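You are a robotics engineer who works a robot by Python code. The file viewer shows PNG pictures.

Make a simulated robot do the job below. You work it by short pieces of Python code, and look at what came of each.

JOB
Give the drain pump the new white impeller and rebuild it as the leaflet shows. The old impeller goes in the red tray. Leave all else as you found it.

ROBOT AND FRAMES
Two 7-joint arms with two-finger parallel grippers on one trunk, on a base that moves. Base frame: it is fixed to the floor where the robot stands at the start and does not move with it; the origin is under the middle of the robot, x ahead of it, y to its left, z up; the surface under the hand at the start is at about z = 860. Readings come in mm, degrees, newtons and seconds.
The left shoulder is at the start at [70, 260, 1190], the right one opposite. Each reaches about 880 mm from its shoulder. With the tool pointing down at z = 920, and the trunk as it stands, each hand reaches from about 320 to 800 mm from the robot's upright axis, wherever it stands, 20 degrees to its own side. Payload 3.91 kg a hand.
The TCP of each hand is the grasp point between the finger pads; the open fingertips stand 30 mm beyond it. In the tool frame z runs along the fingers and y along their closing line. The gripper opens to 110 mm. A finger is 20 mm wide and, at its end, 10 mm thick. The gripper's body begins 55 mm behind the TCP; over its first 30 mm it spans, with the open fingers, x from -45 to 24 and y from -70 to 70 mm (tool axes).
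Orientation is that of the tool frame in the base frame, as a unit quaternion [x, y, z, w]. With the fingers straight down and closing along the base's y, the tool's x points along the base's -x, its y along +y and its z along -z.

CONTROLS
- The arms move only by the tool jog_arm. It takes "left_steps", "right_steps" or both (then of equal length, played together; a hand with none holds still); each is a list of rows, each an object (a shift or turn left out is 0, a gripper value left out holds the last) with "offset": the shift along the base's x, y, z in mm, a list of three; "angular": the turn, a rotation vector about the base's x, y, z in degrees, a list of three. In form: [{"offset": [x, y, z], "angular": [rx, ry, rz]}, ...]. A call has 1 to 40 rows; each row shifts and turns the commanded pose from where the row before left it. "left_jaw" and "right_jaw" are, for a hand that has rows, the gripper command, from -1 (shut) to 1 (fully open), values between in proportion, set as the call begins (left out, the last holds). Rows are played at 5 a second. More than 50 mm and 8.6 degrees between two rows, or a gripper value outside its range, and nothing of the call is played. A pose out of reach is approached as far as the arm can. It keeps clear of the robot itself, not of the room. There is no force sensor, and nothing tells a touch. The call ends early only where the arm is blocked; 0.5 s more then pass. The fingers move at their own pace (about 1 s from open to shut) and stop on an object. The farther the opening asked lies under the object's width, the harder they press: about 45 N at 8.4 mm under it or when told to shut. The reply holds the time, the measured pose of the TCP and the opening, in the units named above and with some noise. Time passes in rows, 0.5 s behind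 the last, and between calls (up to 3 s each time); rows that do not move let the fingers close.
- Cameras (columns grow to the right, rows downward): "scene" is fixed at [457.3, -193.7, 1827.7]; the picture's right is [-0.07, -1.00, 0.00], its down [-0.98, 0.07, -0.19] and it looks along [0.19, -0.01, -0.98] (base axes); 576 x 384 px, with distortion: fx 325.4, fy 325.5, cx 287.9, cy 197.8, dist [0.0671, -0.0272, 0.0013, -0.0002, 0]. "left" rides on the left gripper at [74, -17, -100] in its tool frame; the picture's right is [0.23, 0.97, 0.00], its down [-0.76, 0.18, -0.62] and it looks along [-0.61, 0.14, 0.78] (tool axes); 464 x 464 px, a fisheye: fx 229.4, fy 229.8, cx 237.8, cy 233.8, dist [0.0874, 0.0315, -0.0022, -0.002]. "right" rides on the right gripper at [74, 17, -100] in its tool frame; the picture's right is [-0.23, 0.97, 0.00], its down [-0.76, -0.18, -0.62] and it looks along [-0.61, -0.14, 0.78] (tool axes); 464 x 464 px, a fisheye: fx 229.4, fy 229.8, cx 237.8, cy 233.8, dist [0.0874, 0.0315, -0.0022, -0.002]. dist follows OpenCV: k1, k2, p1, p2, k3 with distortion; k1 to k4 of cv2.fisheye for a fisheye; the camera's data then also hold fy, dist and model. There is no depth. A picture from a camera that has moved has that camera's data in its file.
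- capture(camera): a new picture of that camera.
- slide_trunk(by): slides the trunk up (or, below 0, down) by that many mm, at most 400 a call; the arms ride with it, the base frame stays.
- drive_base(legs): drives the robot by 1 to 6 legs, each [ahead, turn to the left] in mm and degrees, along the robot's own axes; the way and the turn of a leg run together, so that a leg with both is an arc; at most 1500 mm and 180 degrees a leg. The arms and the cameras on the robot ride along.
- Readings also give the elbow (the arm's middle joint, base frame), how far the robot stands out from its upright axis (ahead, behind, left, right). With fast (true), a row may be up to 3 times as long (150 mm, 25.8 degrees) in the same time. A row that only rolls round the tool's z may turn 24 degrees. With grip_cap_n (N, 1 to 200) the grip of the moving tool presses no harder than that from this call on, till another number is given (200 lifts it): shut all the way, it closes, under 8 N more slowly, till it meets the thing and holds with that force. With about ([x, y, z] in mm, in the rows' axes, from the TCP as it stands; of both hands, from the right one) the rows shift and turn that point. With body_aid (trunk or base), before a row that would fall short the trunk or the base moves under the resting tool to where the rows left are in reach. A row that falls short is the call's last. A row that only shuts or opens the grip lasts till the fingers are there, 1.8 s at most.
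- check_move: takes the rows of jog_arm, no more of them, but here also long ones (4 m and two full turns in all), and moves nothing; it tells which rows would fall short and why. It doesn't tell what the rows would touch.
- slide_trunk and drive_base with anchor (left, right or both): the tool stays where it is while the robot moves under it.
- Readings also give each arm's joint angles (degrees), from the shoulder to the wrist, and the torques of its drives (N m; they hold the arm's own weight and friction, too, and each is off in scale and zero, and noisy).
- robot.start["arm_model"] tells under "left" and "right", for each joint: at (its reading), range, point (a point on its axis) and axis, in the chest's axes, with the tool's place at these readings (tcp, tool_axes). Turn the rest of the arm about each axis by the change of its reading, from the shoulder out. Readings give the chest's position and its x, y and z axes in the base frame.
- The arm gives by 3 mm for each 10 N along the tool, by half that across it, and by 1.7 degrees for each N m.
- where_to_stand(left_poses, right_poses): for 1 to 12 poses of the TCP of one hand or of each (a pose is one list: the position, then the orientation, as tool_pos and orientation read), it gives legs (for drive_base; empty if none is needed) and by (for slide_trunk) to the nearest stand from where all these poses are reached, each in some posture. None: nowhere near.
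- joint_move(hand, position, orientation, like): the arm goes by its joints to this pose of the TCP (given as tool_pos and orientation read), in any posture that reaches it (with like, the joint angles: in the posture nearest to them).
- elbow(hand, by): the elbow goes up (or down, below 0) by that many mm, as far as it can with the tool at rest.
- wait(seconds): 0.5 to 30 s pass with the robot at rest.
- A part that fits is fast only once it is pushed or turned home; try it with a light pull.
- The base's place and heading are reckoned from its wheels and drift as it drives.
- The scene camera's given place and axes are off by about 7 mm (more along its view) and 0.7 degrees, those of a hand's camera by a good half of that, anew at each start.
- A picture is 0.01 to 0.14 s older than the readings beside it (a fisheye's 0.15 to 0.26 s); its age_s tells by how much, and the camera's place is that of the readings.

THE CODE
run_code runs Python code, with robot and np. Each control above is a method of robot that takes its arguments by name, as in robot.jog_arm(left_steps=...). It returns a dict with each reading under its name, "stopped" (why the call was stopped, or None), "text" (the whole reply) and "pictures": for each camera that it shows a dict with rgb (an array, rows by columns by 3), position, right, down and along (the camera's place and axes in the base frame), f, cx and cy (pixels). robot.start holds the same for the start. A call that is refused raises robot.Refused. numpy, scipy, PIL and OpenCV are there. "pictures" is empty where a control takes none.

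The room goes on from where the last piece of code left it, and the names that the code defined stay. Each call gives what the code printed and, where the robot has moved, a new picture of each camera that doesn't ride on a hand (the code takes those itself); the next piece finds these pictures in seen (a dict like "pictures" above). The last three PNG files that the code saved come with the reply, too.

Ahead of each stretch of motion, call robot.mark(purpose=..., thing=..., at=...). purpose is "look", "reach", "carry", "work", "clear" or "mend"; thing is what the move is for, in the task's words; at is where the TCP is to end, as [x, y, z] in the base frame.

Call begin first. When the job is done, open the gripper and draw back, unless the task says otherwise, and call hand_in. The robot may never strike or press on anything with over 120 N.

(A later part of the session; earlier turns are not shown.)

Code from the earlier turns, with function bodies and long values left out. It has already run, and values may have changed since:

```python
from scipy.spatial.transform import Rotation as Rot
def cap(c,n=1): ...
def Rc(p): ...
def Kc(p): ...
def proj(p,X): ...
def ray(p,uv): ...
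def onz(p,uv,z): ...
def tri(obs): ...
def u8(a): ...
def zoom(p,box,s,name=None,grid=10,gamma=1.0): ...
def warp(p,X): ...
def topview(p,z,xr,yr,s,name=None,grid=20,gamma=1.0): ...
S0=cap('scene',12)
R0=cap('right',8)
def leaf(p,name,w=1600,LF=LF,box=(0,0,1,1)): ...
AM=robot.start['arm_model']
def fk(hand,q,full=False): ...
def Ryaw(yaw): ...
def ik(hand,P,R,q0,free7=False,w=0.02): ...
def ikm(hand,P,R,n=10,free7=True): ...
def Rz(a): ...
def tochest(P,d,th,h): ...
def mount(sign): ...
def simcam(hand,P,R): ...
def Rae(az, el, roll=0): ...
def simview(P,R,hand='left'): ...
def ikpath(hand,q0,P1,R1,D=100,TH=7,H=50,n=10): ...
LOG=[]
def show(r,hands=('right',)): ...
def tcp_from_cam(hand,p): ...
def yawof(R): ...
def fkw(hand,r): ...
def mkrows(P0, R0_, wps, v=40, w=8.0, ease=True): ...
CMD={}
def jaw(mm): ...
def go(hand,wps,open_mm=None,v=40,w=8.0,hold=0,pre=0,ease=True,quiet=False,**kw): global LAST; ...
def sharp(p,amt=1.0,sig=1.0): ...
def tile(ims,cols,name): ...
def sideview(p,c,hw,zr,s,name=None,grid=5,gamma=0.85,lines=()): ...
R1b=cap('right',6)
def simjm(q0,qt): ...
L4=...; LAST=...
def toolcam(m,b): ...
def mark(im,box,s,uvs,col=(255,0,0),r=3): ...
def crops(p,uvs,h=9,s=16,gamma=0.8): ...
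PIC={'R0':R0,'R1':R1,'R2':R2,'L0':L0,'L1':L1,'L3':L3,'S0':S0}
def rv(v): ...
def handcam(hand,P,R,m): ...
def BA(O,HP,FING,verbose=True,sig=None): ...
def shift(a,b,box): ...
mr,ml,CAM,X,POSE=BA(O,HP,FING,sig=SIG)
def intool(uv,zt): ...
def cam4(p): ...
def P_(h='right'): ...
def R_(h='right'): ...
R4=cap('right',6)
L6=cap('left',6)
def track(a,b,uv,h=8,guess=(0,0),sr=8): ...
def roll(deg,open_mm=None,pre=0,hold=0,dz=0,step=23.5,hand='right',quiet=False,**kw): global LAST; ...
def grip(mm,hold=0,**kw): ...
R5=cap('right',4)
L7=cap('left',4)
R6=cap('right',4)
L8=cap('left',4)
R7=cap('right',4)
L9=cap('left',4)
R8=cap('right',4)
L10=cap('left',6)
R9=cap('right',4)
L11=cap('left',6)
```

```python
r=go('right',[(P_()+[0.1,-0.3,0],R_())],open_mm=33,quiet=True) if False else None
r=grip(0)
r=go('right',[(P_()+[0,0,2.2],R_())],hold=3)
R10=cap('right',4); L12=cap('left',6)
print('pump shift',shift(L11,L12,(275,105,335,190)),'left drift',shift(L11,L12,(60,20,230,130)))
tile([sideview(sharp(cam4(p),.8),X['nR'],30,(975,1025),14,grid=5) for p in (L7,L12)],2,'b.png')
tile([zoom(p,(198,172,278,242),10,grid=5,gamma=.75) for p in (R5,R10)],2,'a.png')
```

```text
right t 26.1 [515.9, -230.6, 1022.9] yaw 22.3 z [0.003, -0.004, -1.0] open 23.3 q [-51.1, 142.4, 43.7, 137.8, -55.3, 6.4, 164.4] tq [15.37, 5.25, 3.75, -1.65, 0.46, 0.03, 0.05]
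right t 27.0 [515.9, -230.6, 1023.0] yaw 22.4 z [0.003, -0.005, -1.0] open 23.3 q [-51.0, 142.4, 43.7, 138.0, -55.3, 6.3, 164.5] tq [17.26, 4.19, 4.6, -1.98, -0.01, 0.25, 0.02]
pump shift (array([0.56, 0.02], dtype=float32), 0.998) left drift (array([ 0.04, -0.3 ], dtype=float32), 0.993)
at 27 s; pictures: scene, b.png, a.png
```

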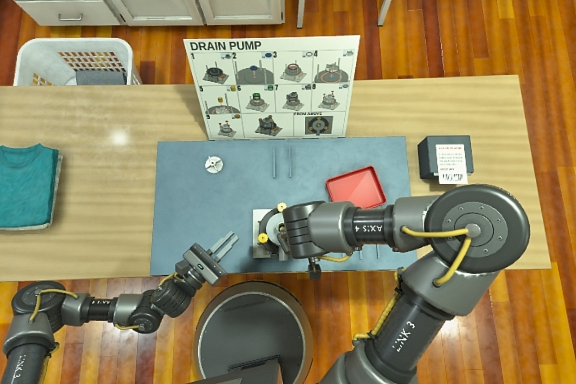

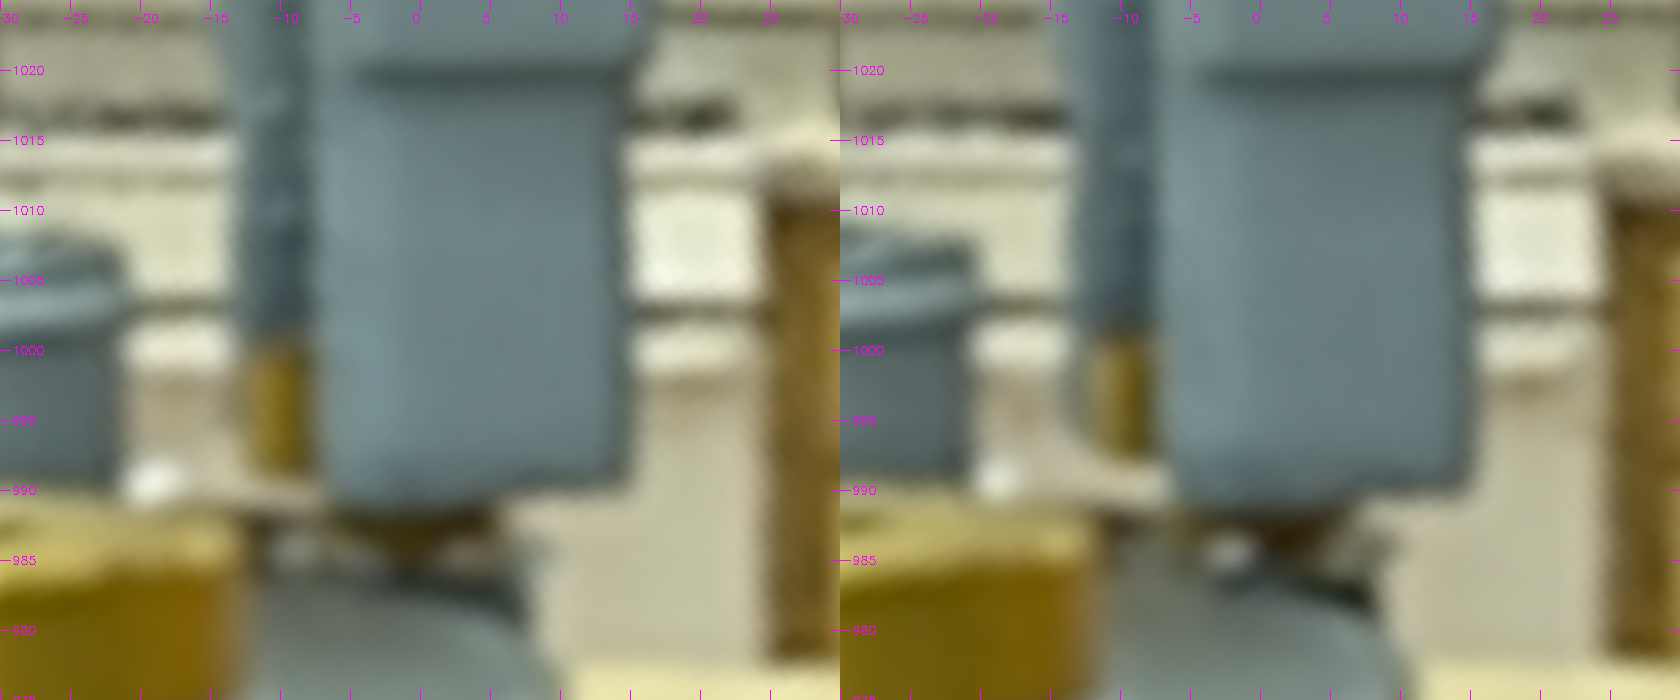

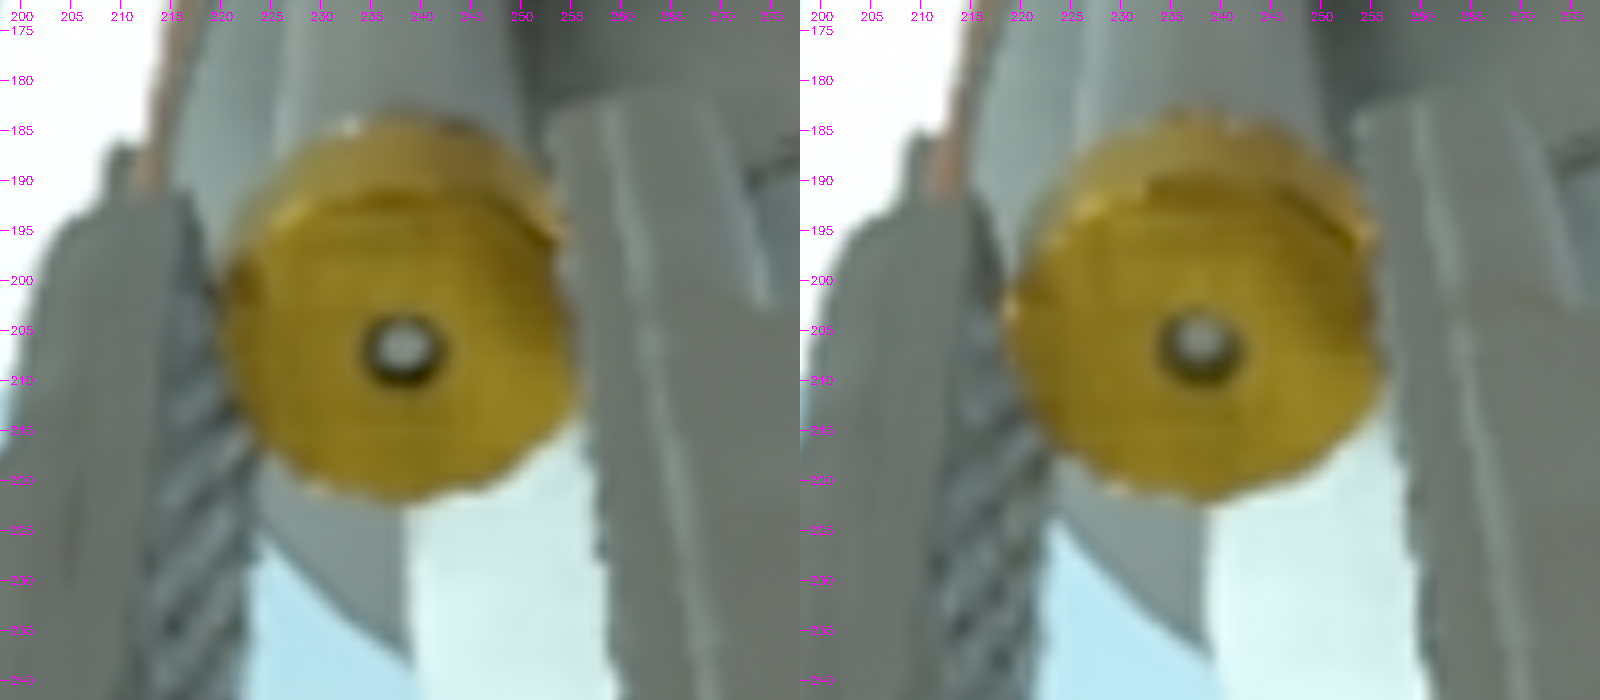

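```python
def seq(rows,open_mm=None,hand='right',quiet=False,**kw):
    # rows: list of (offset, yaw degrees)
    global LAST
    a={hand+'_steps':[{'offset':[float(x) for x in o],'angular':[0,0,float(y)]} for o,y in rows]}; a.update(kw)
    if open_mm is not None: a[hand+'_jaw']=jaw(open_mm)
    r=robot.jog_arm(**a); LAST=r
    CMD[hand]=(CMD[hand][0]+np.sum([o for o,y in rows],0),Rz(sum(y for o,y in rows))@CMD[hand][1])
    LOG.append((hand,CMD[hand],{k:v for k,v in r.items() if k not in('pictures','text')}))
    if not quiet or r['stopped']: show(r,(hand,))
    if r['stopped']: print(r['text']); raise RuntimeError('stopped')
    return r
Z=((0,0,0),0)
def rollrows(deg,d=(0,0,0),step=23.8):
    n=int(np.ceil(abs(deg)/step+0.5)) if abs(deg)>step else 1
    wt=np.ones(n)
    if n>2: wt[0]=wt[-1]=0.75
    wt/=wt.sum(); return [(np.array(d,float)*w,deg*w) for w in wt]
try:
    r=seq([((0,0,-2.2),0)]+rollrows(330,(0,0,0.7))+[Z]*2)
except robot.Refused as ex:
    print('refused',ex)
    r=seq([((0,0,-1.8),0)]+rollrows(330)+[Z]*2)
R11=cap('right',4); L13=cap('left',6)
r=seq([Z]+rollrows(-252)+[Z]*2,open_mm=33)
R12=cap('right',4); L14=cap('left',8)
print('pump shift',shift(L11,L14,(275,105,335,190)),'left drift',shift(L11,L14,(60,20,230,130)))
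tile([sideview(sharp(cam4(p),.8),X['nR'],20,(978,1012),15,grid=5,lines=(1000,991)) for p in (L4,L10,L14)],3,'b.png')
tile([zoom(p,(208,177,268,232),10,grid=5,gamma=.75) for p in (R8,R11,R12)],3,'a.png')
```

```text
right t 30.7 [515.0, -231.8, 1024.8] yaw 352.2 z [-0.0, -0.002, -1.0] open 23.2 q [-55.5, 138.9, 52.0, 138.0, -62.5, 7.2, -165.3] tq [15.25, 5.14, 3.5, -1.0, 0.38, 0.48, 0.13]
right t 34.3 [515.0, -232.1, 1024.7] yaw 99.8 z [0.004, 0.002, -1.0] open 33.1 q [-52.4, 141.0, 45.9, 137.9, -57.3, 6.4, 86.7] tq [15.76, 4.26, 3.73, -2.0, 0.14, 0.03, 0.07]
pump shift (array([ 0.01, -0.01], dtype=float32), 0.999) left drift (array([-0.11, -0.06], dtype=float32), 0.999)
at 34 s; pictures: scene, b.png, a.png
```

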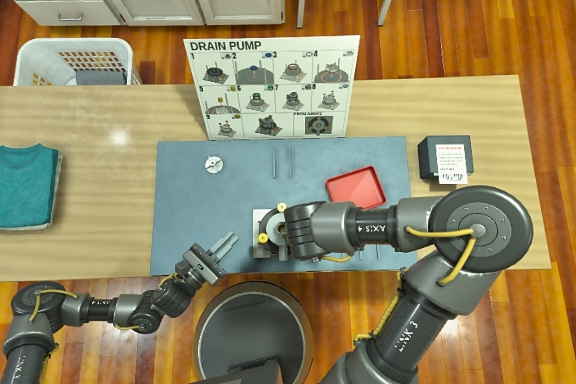

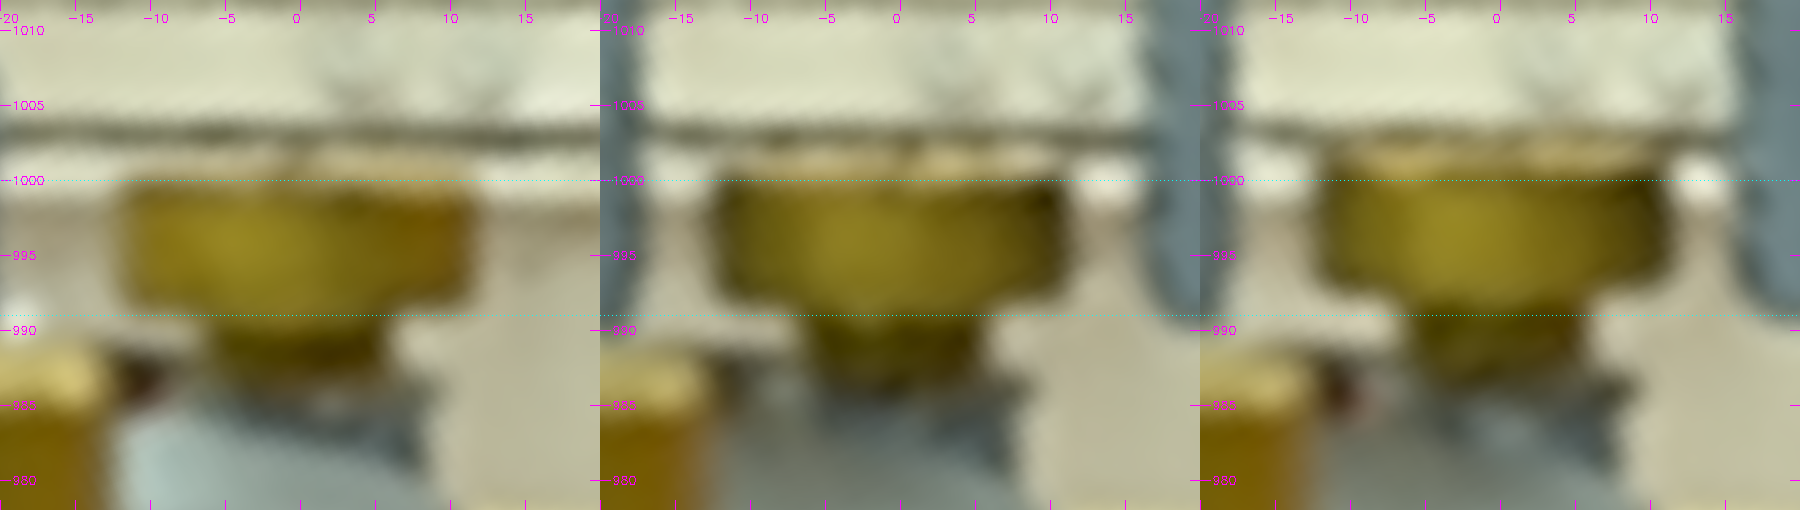

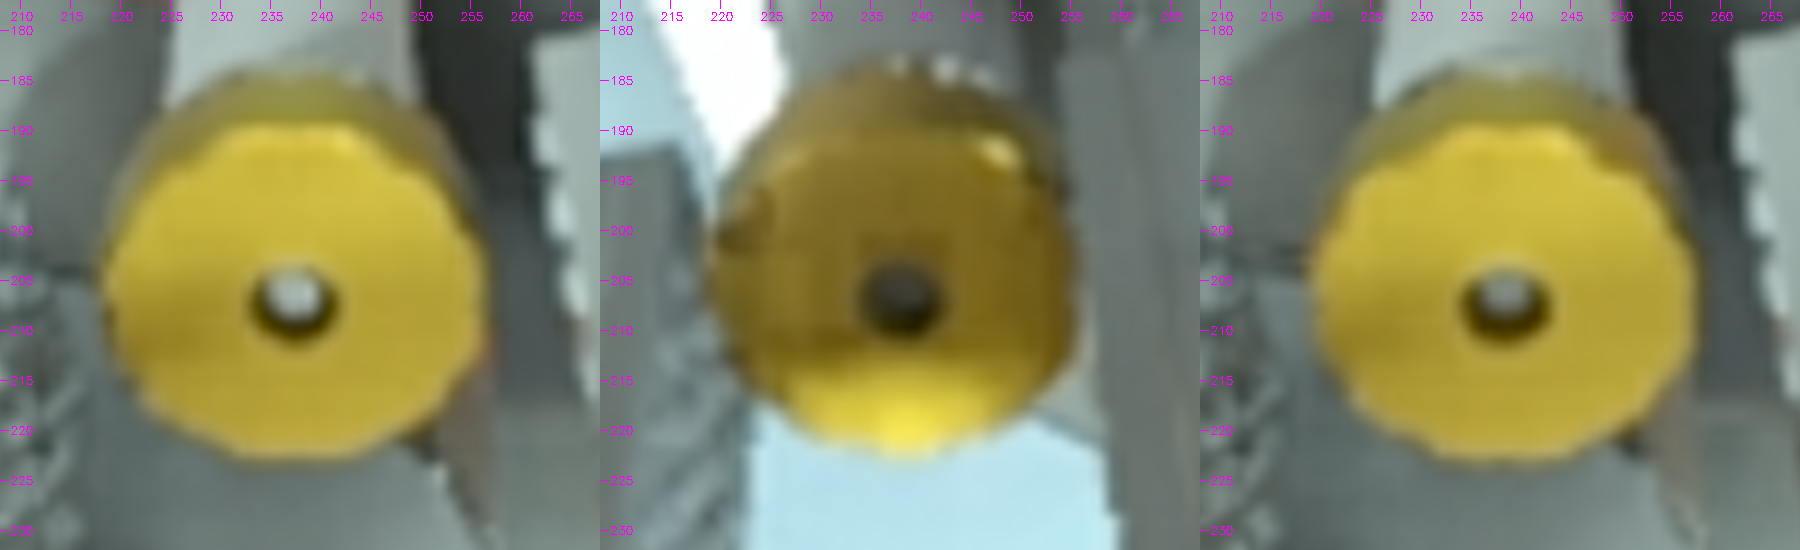

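```python
def sideraw(p,c,us,zs):
    c4=CAM['L4']; d=np.array(c[:2],float)-c4['position'][:2]; d/=np.linalg.norm(d); e=np.array([d[1],-d[0]])
    U,Zz=np.meshgrid(us,zs)
    return warp(cam4(p),np.stack([c[0]+U*e[0],c[1]+U*e[1],Zz],-1))
def nutz(p,c,ur=(-11,-8.5),zr=(988,1025)):
    zs=np.arange(zr[0],zr[1],0.1); im=sideraw(p,c,np.arange(ur[0],ur[1],0.25),zs).mean(1)
    y=(im[:,0]-im[:,2])/(im.sum(1)+30)
    m=y.max(); k=y.argmax(); th=0.5*m+0.03
    a=k
    while a>0 and y[a]>th: a-=1
    b=k
    while b<len(y)-1 and y[b]>th: b+=1
    return round(zs[a],2),round(zs[b],2),round(m,2)
for p in (L4,L6,L11,L10,L14): print(nutz(p,X['nR']))
def findhole(p,guess,h=7):
    # centre of the nut's top face by its dark hole
    g=p['rgb']; x0,y0=int(round(guess[0]))-h,int(round(guess[1]))-h
    for it in range(3):
        s=g[y0:y0+2*h+1,x0:x0+2*h+1]; ye=(s[...,0]+s[...,1])/2-s[...,2]
        bg=np.median(np.r_[ye[0],ye[-1],ye[:,0],ye[:,-1]]); w=np.clip(1-ye/bg-0.25,0,0.5)
        yy,xx=np.mgrid[0:2*h+1,0:2*h+1]; c=np.array([x0+(w*xx).sum()/w.sum(),y0+(w*yy).sum()/w.sum()])
        x0,y0=int(round(c[0]))-h,int(round(c[1]))-h
    return c
for p in (R4,R8,R9,R12): print(findhole(p,(238,207)))
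r=seq(rollrows(-81)+[Z],quiet=True)
HIST=[]
def stroke(c,dz=0.747,deg=336,ur=(-11,-8.5),zt=22):
    r1=seq([Z]+rollrows(deg,(0,0,dz)),open_mm=0,quiet=True); La=cap('left',2); Ra=cap('right',1)
    r2=seq([Z]+rollrows(-deg)+[Z],open_mm=32,quiet=True); Lb=cap('left',3); Rb=cap('right',2)
    uv=findhole(Rb,(238,207)); HIST.append((La,Ra,Lb,Rb))
    print('cmd z %.1f'%P_()[2],'read',r1['right_tool_pos'],r1['right_opening'],r1['right_joint angles'][6],r2['right_joint angles'][6],'tq1',r1['right_joint torques'][0],'nut z',nutz(Lb,c,ur),'hole',uv,intool(uv,zt)[:2],'pump',shift(L11,Lb,(275,135,335,190))[0])
for i in range(3): stroke(X['nR'])
tile([sideview(sharp(cam4(h[2]),.8),X['nR'],20,(978,1012),15,grid=5,lines=(1000,991)) for h in HIST],3,'b.png')
tile([zoom(h[3],(208,177,268,232),10,grid=5,gamma=.75) for h in HIST],3,'a.png')
```

```text
(np.float64(991.6), np.float64(999.6), np.float32(0.33))
(np.float64(991.2), np.float64(999.4), np.float32(0.34))
(np.float64(992.1), np.float64(1000.1), np.float32(0.31))
(np.float64(992.3), np.float64(1000.0), np.float32(0.34))
(np.float64(993.1), np.float64(1001.2), np.float32(0.33))
[237.95 207.25]
[237.38 207.35]
[236.99 207.02]
[238.53 207.43]
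cmd z 1025.7 read [516.0, -231.0, 1024.6] 23.6 -168.3 167.6 tq1 14.96 nut z (np.float64(993.6), np.float64(1001.4), np.float32(0.3)) hole [238.2  207.25] [-0.78 -0.15] pump [-0.02  0.2 ]
cmd z 1026.5 read [514.4, -230.6, 1026.6] 22.2 -168.4 167.7 tq1 16.14 nut z (np.float64(994.4), np.float64(1002.2), np.float32(0.34)) hole [237.96 208.27] [-1.49 -0.47] pump [-0.22  0.09]
cmd z 1027.2 read [515.2, -231.1, 1028.5] 23.6 -168.4 167.9 tq1 16.11 nut z (np.float64(994.5), np.float64(1002.6), np.float32(0.3)) hole [236.55 206.42] [ 0.04 -1.02] pump [-0.25 -0.11]
at 61 s; pictures: scene, b.png, a.png
```

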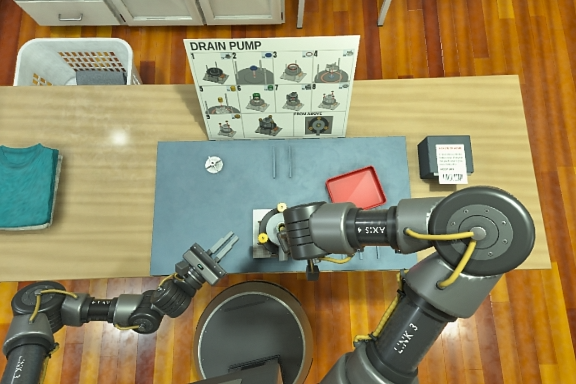

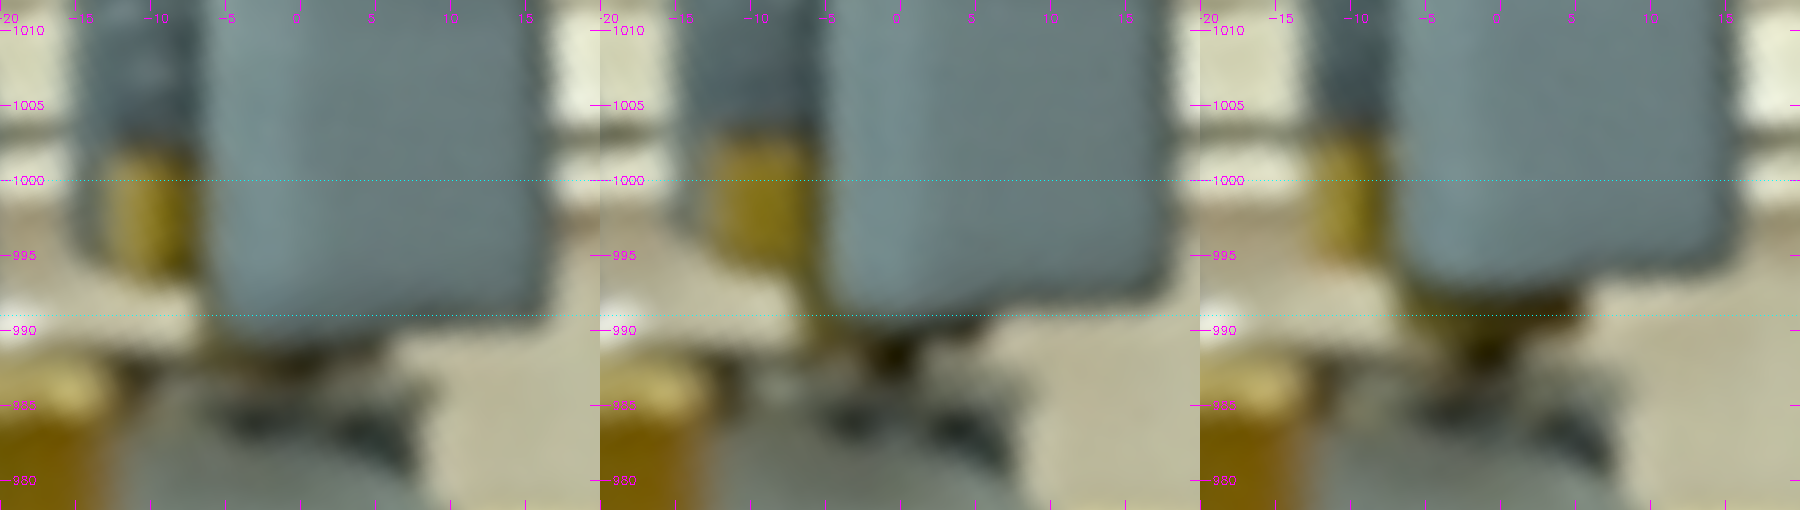

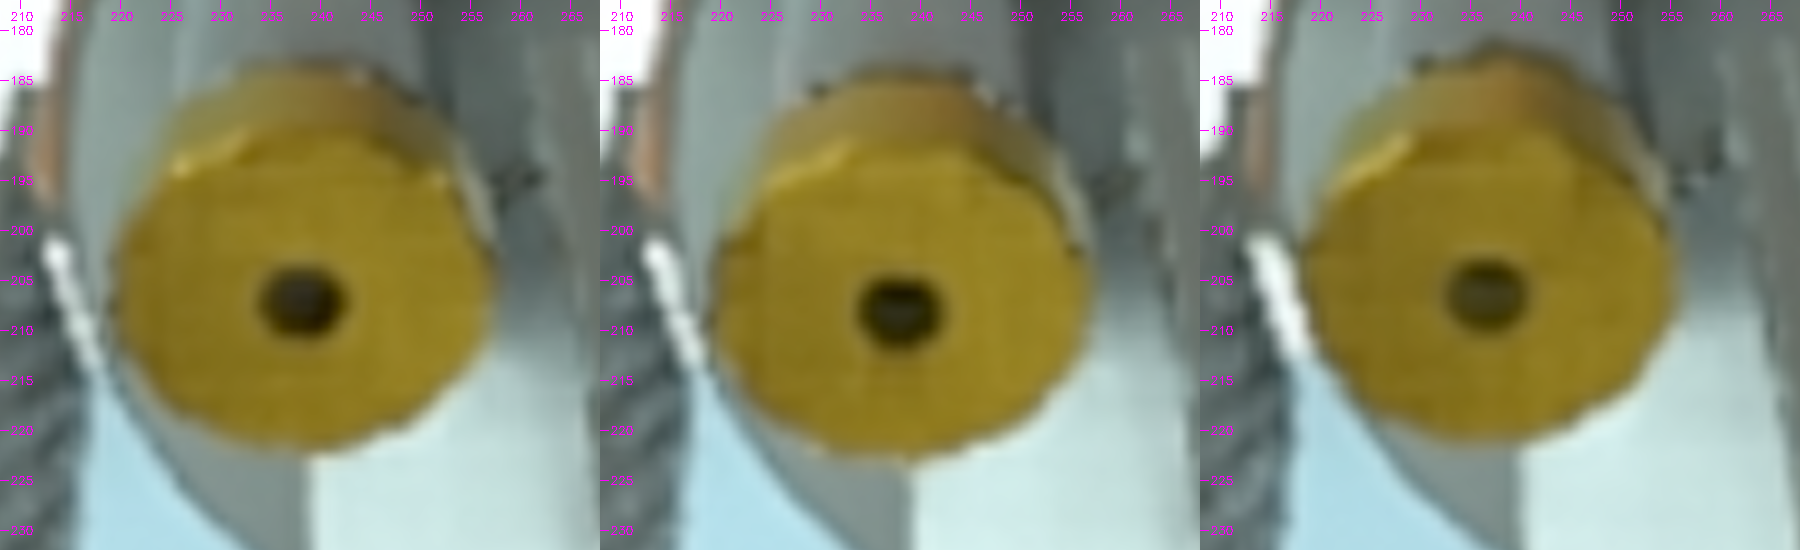

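```python
r=seq([Z,((0,0,1.1),0),((0,0,1.1),0),Z,Z],open_mm=0)
R13=cap('right',4); L15=cap('left',6)
print(nutz(L15,X['nR']),'pump',shift(L11,L15,(275,135,335,190)))
tile([sideview(sharp(cam4(p),.8),X['nR'],20,(978,1012),18,grid=5,lines=(1000,991)) for p in (HIST[-1][0],L15)],2,'b.png')
```

```text
right t 62.2 [514.7, -231.9, 1031.0] yaw 19.3 z [0.002, 0.0, -1.0] open 22.0 q [-50.6, 141.6, 44.7, 138.1, -56.2, 7.4, 167.3] tq [15.12, 4.91, 3.72, -2.01, 0.21, -0.05, 0.08]
(np.float64(995.8), np.float64(1004.8), np.float32(0.24)) pump (array([-0.16,  0.04], dtype=float32), 0.996)
at 62 s; pictures: scene, b.png
```

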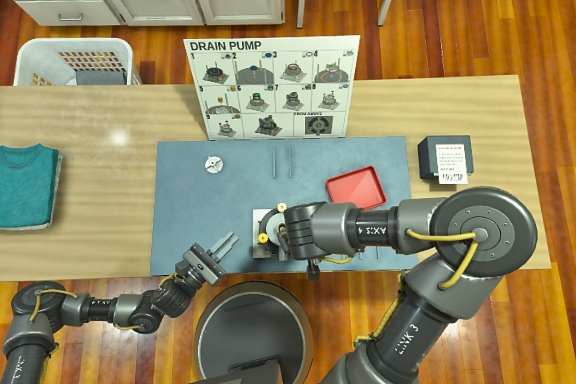

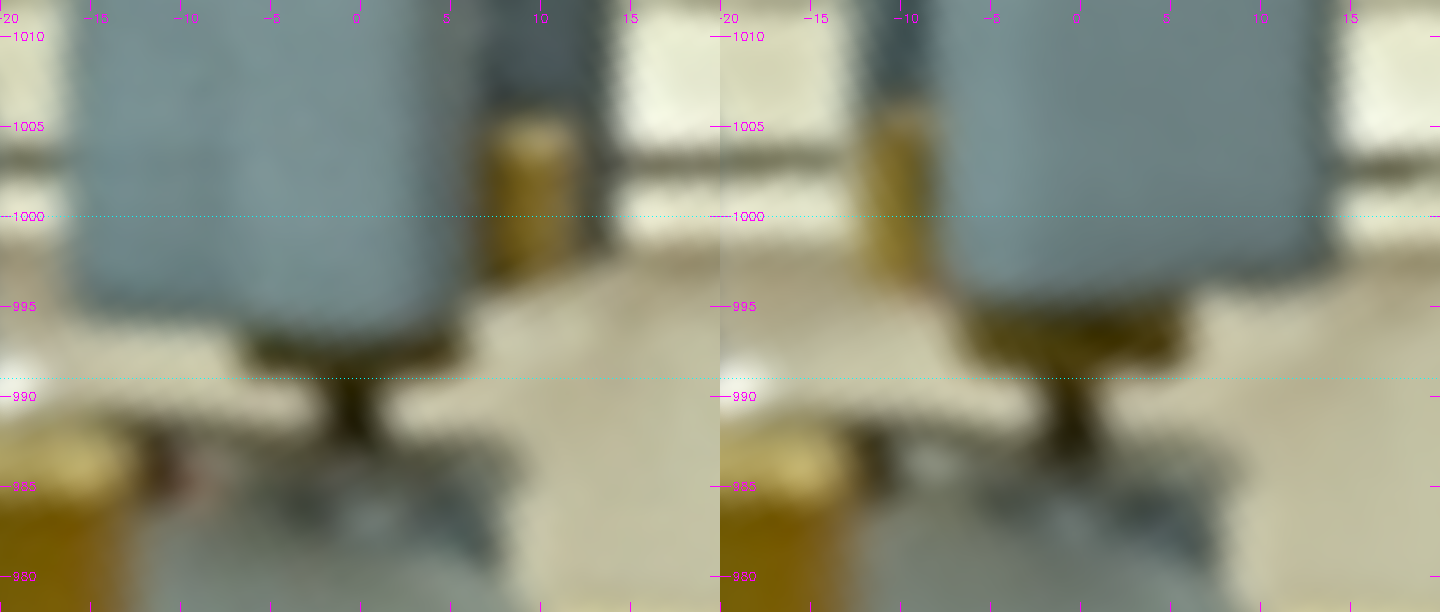

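```python
def withrgb(c,p):
    q=dict(c); q['rgb']=p['rgb']; return q
SC=withrgb(CAM['S0'],S0)
ims=[zoom(R1b,(110,55,210,130),8,grid=5,gamma=.9),zoom(R0,(165,155,265,230),8,grid=5,gamma=.9)]
tile(ims,2,'a.png')
_=topview(SC,864,(400,860),(-620,120),2,'b.png',grid=50)
# self-motion manifold of the right arm at candidate places
def manifold(P,yaw=180):
    Pc=tochest(P,100,7,50); R=Rz(-7)@Ryaw(yaw); rg=np.array(AM['right']['range']); out=[]
    q=ik('right',Pc,R,np.r_[-30,135,20,120,-50,10,0])[0]
    def F(q):
        T,Oo=fk('right',q); return np.r_[T-Pc,Rot.from_matrix(Oo@R.T).as_rotvec()*200]
    def J(q): 
        f0=F(q); return np.array([(F(q+np.eye(7)[i]*1e-3)-f0)/1e-3 for i in range(7)]).T
    for sgn in (1,-1):
        qq=q.copy(); pv=None; tr=[]
        for it in range(120):
            Jm=J(qq); n=np.linalg.svd(Jm)[2][-1]
            if pv is None: n=n*np.sign(n[1])*-sgn
            elif n@pv<0: n=-n
            pv=n; qq=qq+4*n
            for k in range(2): qq=qq-np.linalg.pinv(J(qq))@F(qq)
            if ((qq<rg[:,0])|(qq>rg[:,1])).any(): break
            tr.append(np.r_[qq,fk('right',qq,True)[2][3][2]+1240])
        out.append(np.array(tr))
    return q,out
for P in [(545,-470,940),(500,-520,940),(560,-530,940),(500,-520,1000)]:
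    q,out=manifold(P); print(P,q.round())
    for tr in out:
        if len(tr): print('   ',len(tr),[tr[i].round().tolist() for i in (len(tr)//2,-1)])
```

```text
(545, -470, 940) [-41. 119.   7. 113. -47.   6. -45.]
    15 [[-50.0, 108.0, 28.0, 112.0, -65.0, 3.0, -48.0, 1306.0], [-64.0, 104.0, 50.0, 111.0, -74.0, 0.0, -50.0, 1271.0]]
    15 [[-42.0, 133.0, -10.0, 114.0, -25.0, 9.0, -39.0, 1410.0], [-46.0, 145.0, -23.0, 115.0, -4.0, 10.0, -34.0, 1429.0]]
(500, -520, 940) [-24. 112. -10. 114. -50.   5. -54.]
    25 [[-32.0, 94.0, 21.0, 112.0, -78.0, -1.0, -59.0, 1256.0], [-65.0, 92.0, 56.0, 112.0, -82.0, -2.0, -60.0, 1241.0]]
    20 [[-36.0, 132.0, -26.0, 116.0, -17.0, 9.0, -47.0, 1421.0], [-48.0, 146.0, -39.0, 116.0, 10.0, 9.0, -40.0, 1427.0]]
(560, -530, 940) [-40. 117.   3. 103. -47.  12. -55.]
    17 [[-49.0, 106.0, 27.0, 100.0, -66.0, 6.0, -61.0, 1297.0], [-65.0, 101.0, 52.0, 99.0, -76.0, 3.0, -64.0, 1264.0]]
    19 [[-43.0, 133.0, -18.0, 104.0, -19.0, 17.0, -45.0, 1406.0], [-51.0, 147.0, -33.0, 105.0, 8.0, 17.0, -36.0, 1414.0]]
(500, -520, 1000) [-13. 118. -15. 117. -52.  12. -53.]
    11 [[-8.0, 106.0, -6.0, 116.0, -70.0, 9.0, -56.0, 1339.0], [-8.0, 98.0, 5.0, 115.0, -84.0, 6.0, -57.0, 1289.0]]
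    17 [[-23.0, 134.0, -28.0, 118.0, -25.0, 15.0, -48.0, 1460.0], [-34.0, 146.0, -39.0, 118.0, -1.0, 16.0, -43.0, 1480.0]]
at 62 s; pictures: a.png, b.png
```

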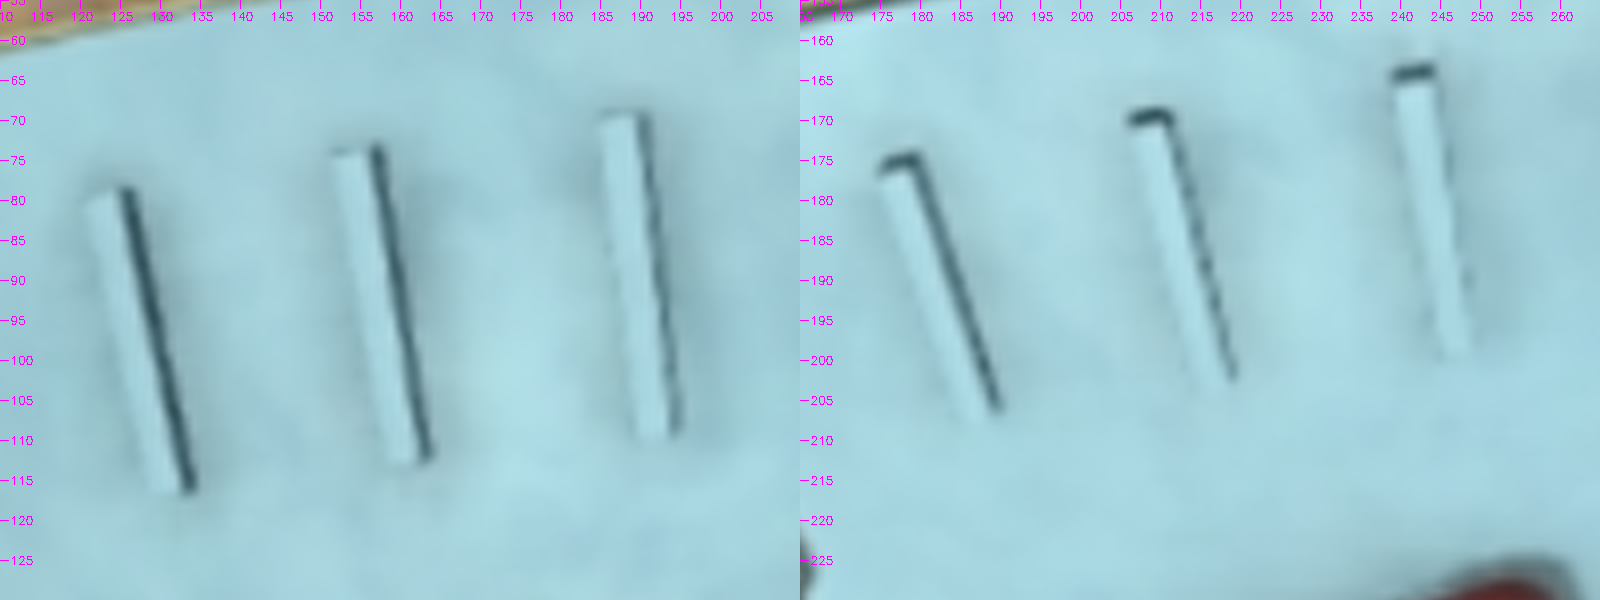

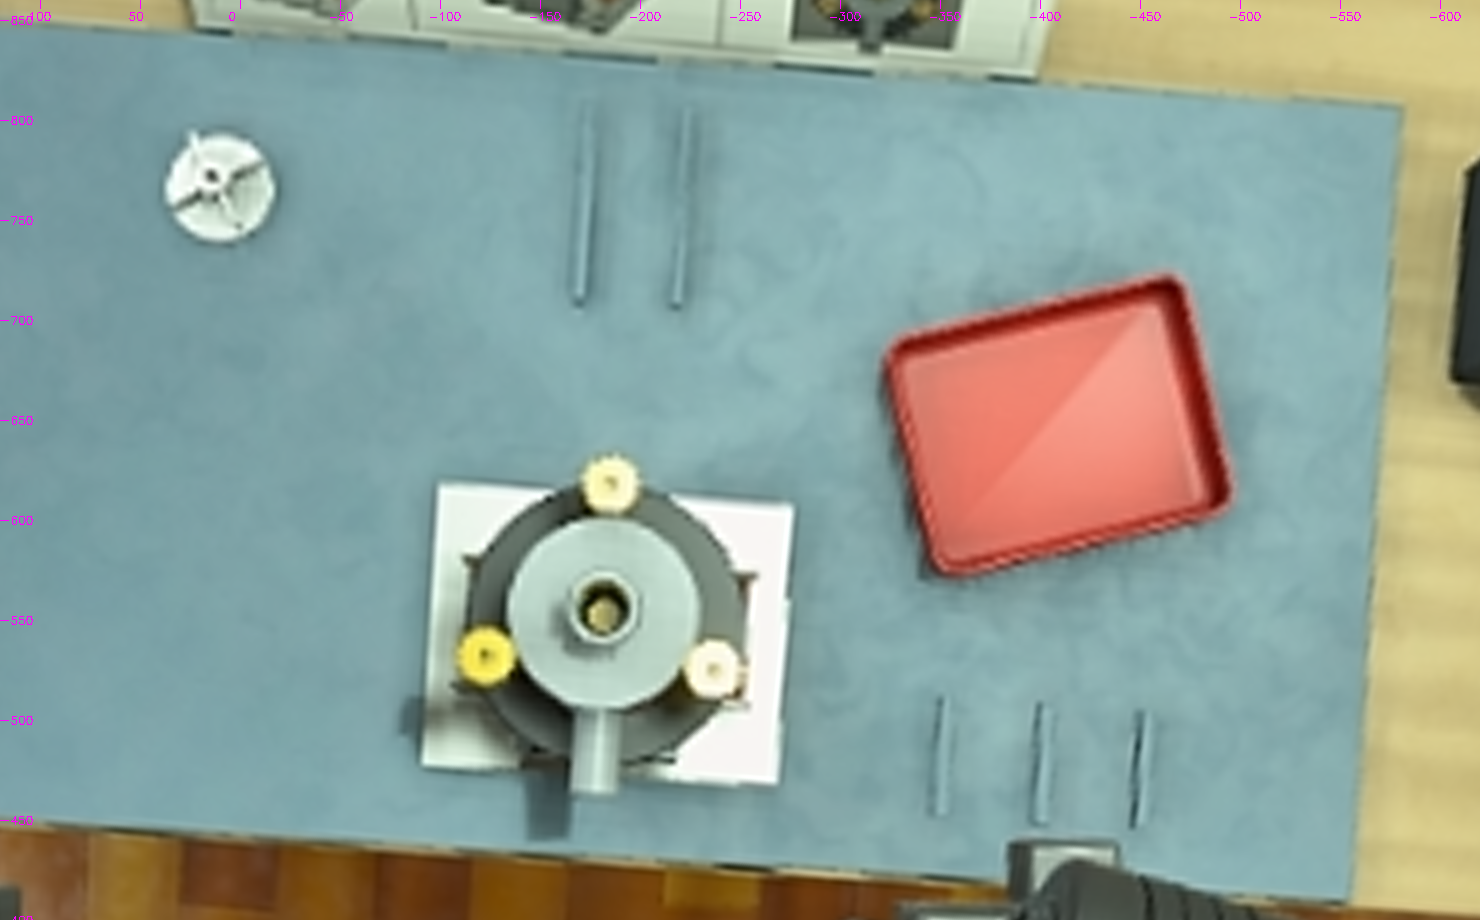

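```python
C={k:withrgb(CAM[k],PIC[k]) for k in CAM}
def ribviews(z,keys=('R0','R1b','R2')): return [topview(C[k],z,(435,525),(-475,-330),4,grid=10) for k in keys]
tile(ribviews(864)+ribviews(868),3,'a.png')
print('mat corner',tri([(C['R0'],(111.5,170.7)),(C['R1b'],(62.0,73.2))]))
tile(crops(R0,[(111.5,170.7)],8,20)+crops(R1b,[(62,73.2)],8,20)+crops(S0,[(417.5,269)],8,20),3,'b.png')
```

```text
mat corner (array([ 407.92, -550.78,  869.69]), [array([-0.15,  0.09]), array([ 0.16, -0.06])])
at 62 s; pictures: a.png, b.png
```

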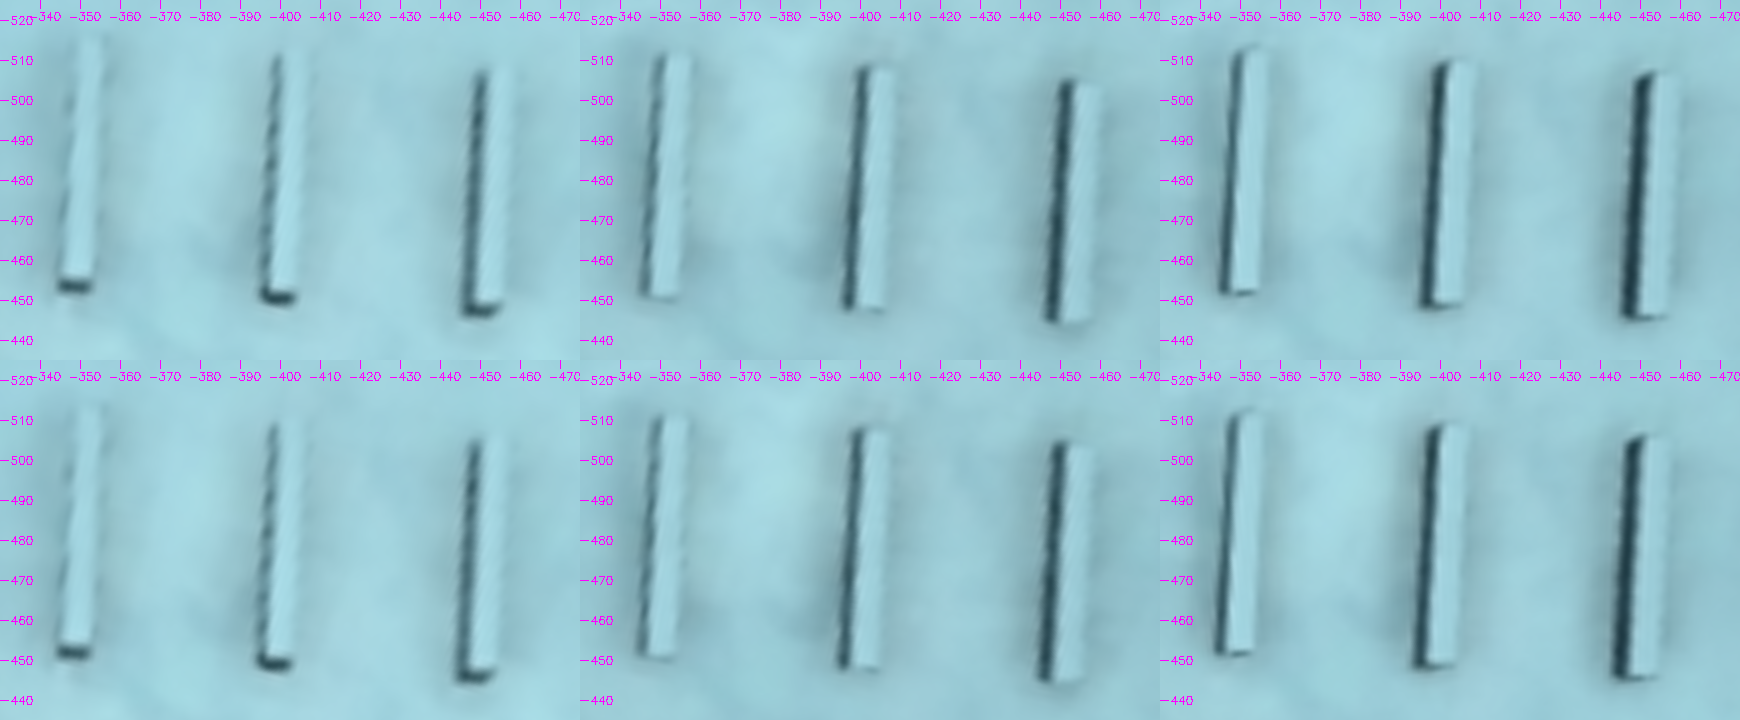

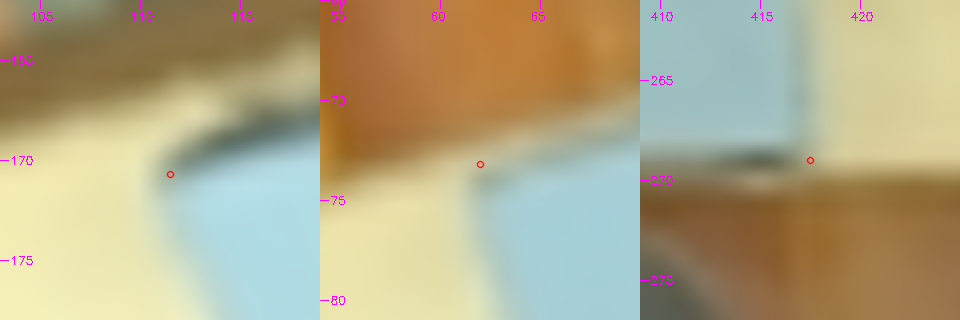

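```python
STUD={'R':P_()[:2].copy()}; print(STUD, P_())
robot.mark(purpose='carry',thing='right thumb nut',at=[490,-515,903])
p0=P_(); Rr_=R_()
r=go('right',[(p0+[0,0,12],Rr_,6),(p0+[0,0,28],Rr_,14),(np.array([505,-290,1062]),Rr_,40),(np.array([494,-450,1010]),Rr_,45),(np.array([490,-515,950]),Rr_,40),(np.array([490,-515,920]),Rr_,20)],hold=3)
R14=cap('right',4); L16=cap('left',10)
print(r['right_elbow'])
_=zoom(R14,(100,20,464,290),4,'a.png',grid=20)
_=sideview(sharp(cam4(L16),.8),X['nR'],20,(975,1008),24,'b.png',grid=5)
```

```text
{'R': array([ 514.8, -231.3])} [ 514.8  -231.3  1029.44]
right t 65.7 [491.2, -514.9, 922.2] yaw 19.3 z [0.002, 0.0, -1.0] open 22.0 q [-23.2, 99.5, 0.1, 114.6, -65.1, -1.5, 103.8] tq [8.78, 18.17, 4.98, -0.62, 0.16, -0.01, 0.1]
[301.2, -607.6, 1288.9]
at 66 s; pictures: scene, a.png, b.png
```

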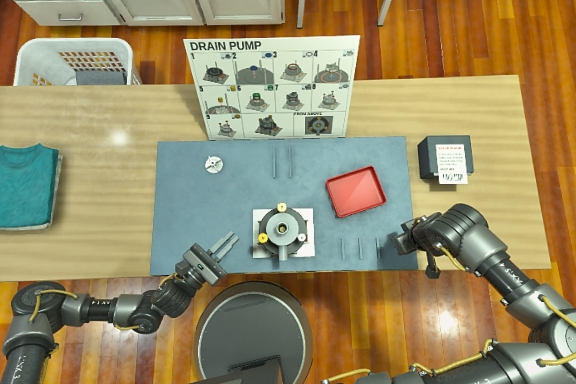

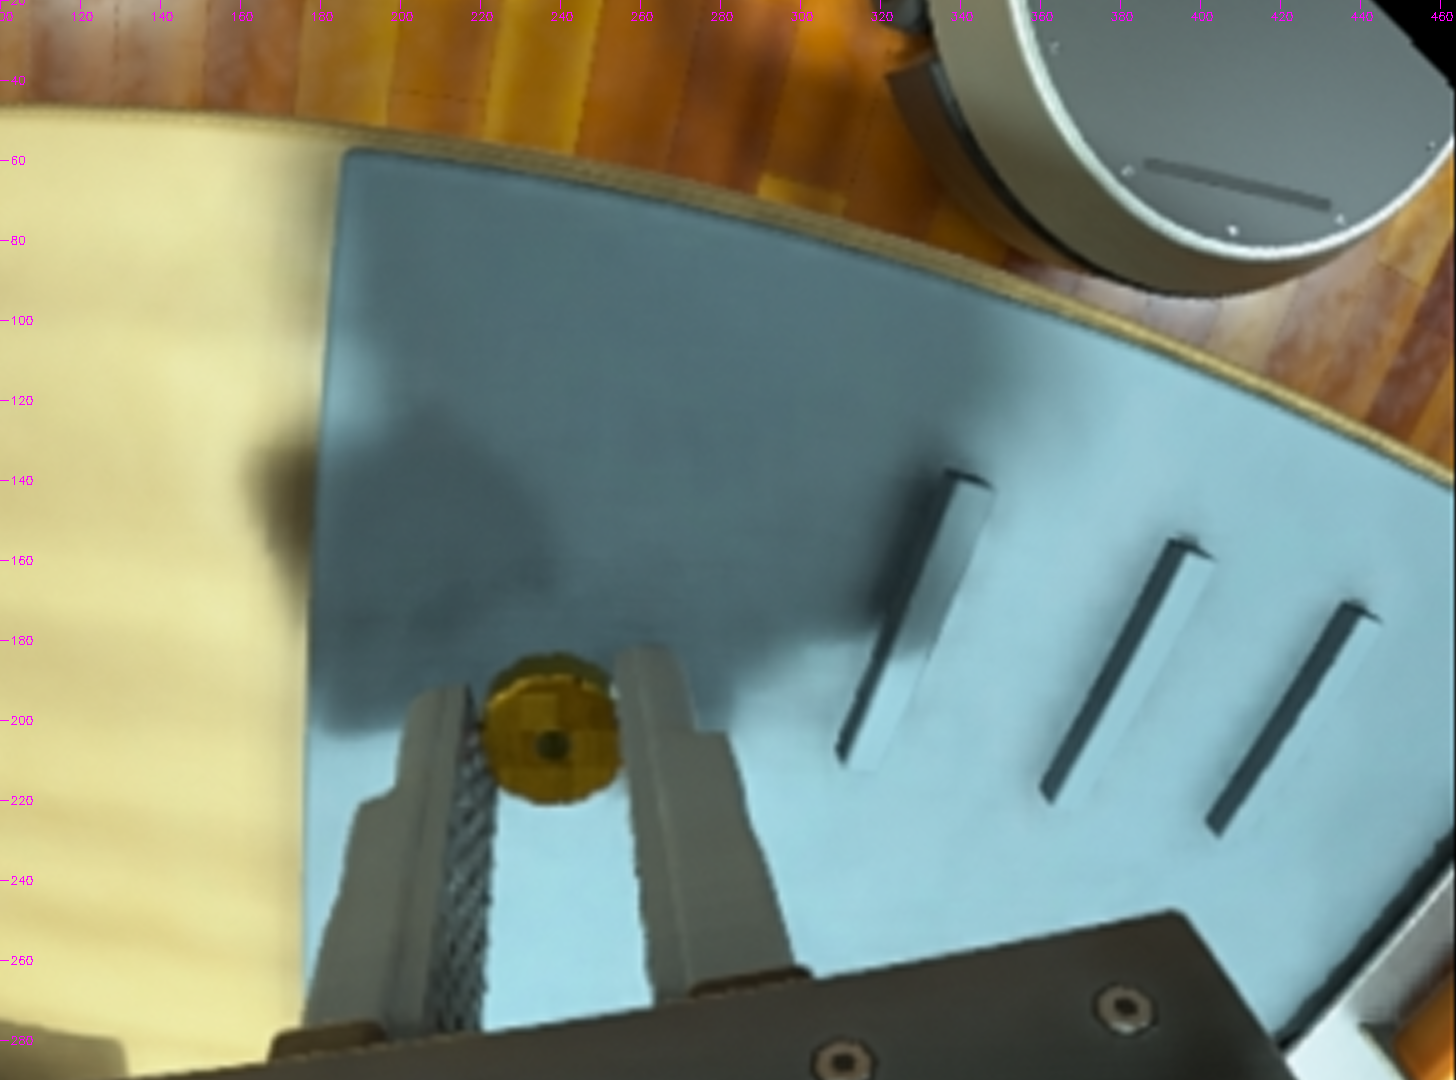

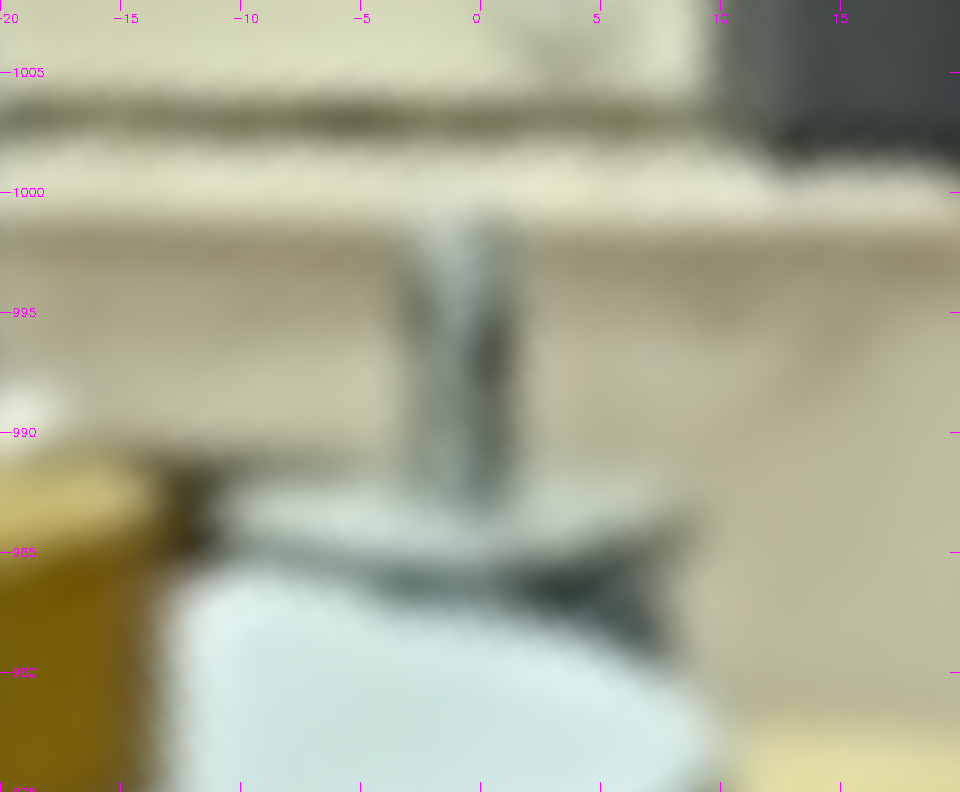

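```python
def rcam(p,P=None,R=None):
    return withrgb(handcam('right',P_() if P is None else P,R_() if R is None else R,mr),p)
c14=rcam(R14)
tops={'3n':(339.5,139.8),'3n2':(348.5,142.6),'3f':(311.8,211.3),'2n':(395,157.5),'2n2':(403.5,160.2),'2f':(362.5,221),'1n':(438,173.3),'1n2':(445.5,176),'1f':(404,229)}
bots={'3n':(336.5,137),'3f':(308.8,207),'2n':(392.5,154.5),'2f':(360,217),'1n':(435.3,170),'1f':(401.3,225.3)}
tile([crops(R14,[uv],7,18,1.0)[0] for uv in list(tops.values())+list(bots.values())+[(186,57.5)]],6,'a.png')
for z in (866,868,870,872):
    T={k:onz(c14,uv,z) for k,uv in tops.items()}
    print(z,'spacing',np.linalg.norm(T['1n']-T['3n'])/2,np.linalg.norm(T['1f']-T['3f'])/2,'len',[np.linalg.norm(T[k+'n']-T[k+'f']).round(1) for k in '123'],'w',np.linalg.norm(T['3n']-T['3n2']),T['3n'],T['3f'],T['1n'],T['1f'])
T={k:onz(c14,uv,870) for k,uv in tops.items()}
for k,uv in bots.items():
    zs=np.arange(860,870,.1); d=[np.linalg.norm((onz(c14,uv,z)-T[k])[:2]) for z in zs]; print(k,zs[np.argmin(d)],min(d))
print('mat corner',tri([(C['R0'],(111.2,171.5)),(C['R1b'],(61.7,73.7)),(c14,(186,57.5))]))
tile([topview(c,869,(435,525),(-475,-330),4,grid=10) for c in (C['R1b'],C['R2'],c14)],3,'b.png')
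```

```text
866 spacing 50.33595457176105 50.78633914948366 len [np.float64(60.4), np.float64(60.8), np.float64(60.8)] w 7.395371609830699 [ 447.17 -448.68  866.  ] [ 507.82 -452.25  866.  ] [ 454.77 -348.3   866.  ] [ 515.1  -350.94  866.  ]
868 spacing 49.682369975440515 50.126906557929416 len [np.float64(59.6), np.float64(60.0), np.float64(60.0)] w 7.299346790010088 [ 446.74 -449.65  868.  ] [ 506.61 -453.17  868.  ] [ 454.25 -350.57  868.  ] [ 513.8  -353.17  868.  ]
870 spacing 49.02878537911996 49.467473966375145 len [np.float64(58.8), np.float64(59.2), np.float64(59.2)] w 7.2033219701894255 [ 446.32 -450.62  870.  ] [ 505.4  -454.09  870.  ] [ 453.72 -352.84  870.  ] [ 512.49 -355.41  870.  ]
872 spacing 48.375200782799425 48.80804137482093 len [np.float64(58.0), np.float64(58.4), np.float64(58.4)] w 7.107297150368826 [ 445.89 -451.59  872.  ] [ 504.18 -455.02  872.  ] [ 453.2  -355.12  872.  ] [ 511.18 -357.65  872.  ]
3n 863.9000000000009 0.258059372871672
3f 863.0000000000007 0.7409257427262304
2n 865.6000000000013 0.7777326460717096
2f 864.200000000001 0.2052602076411256
1n 865.5000000000013 0.977349951333402
1f 864.500000000001 0.28975954190070025
mat corner (array([ 408.86, -553.41,  867.86]), [array([-0.38, -0.23]), array([0.08, 0.43]), array([ 0.86, -0.08])])
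at 66 s; pictures: a.png, b.png
```

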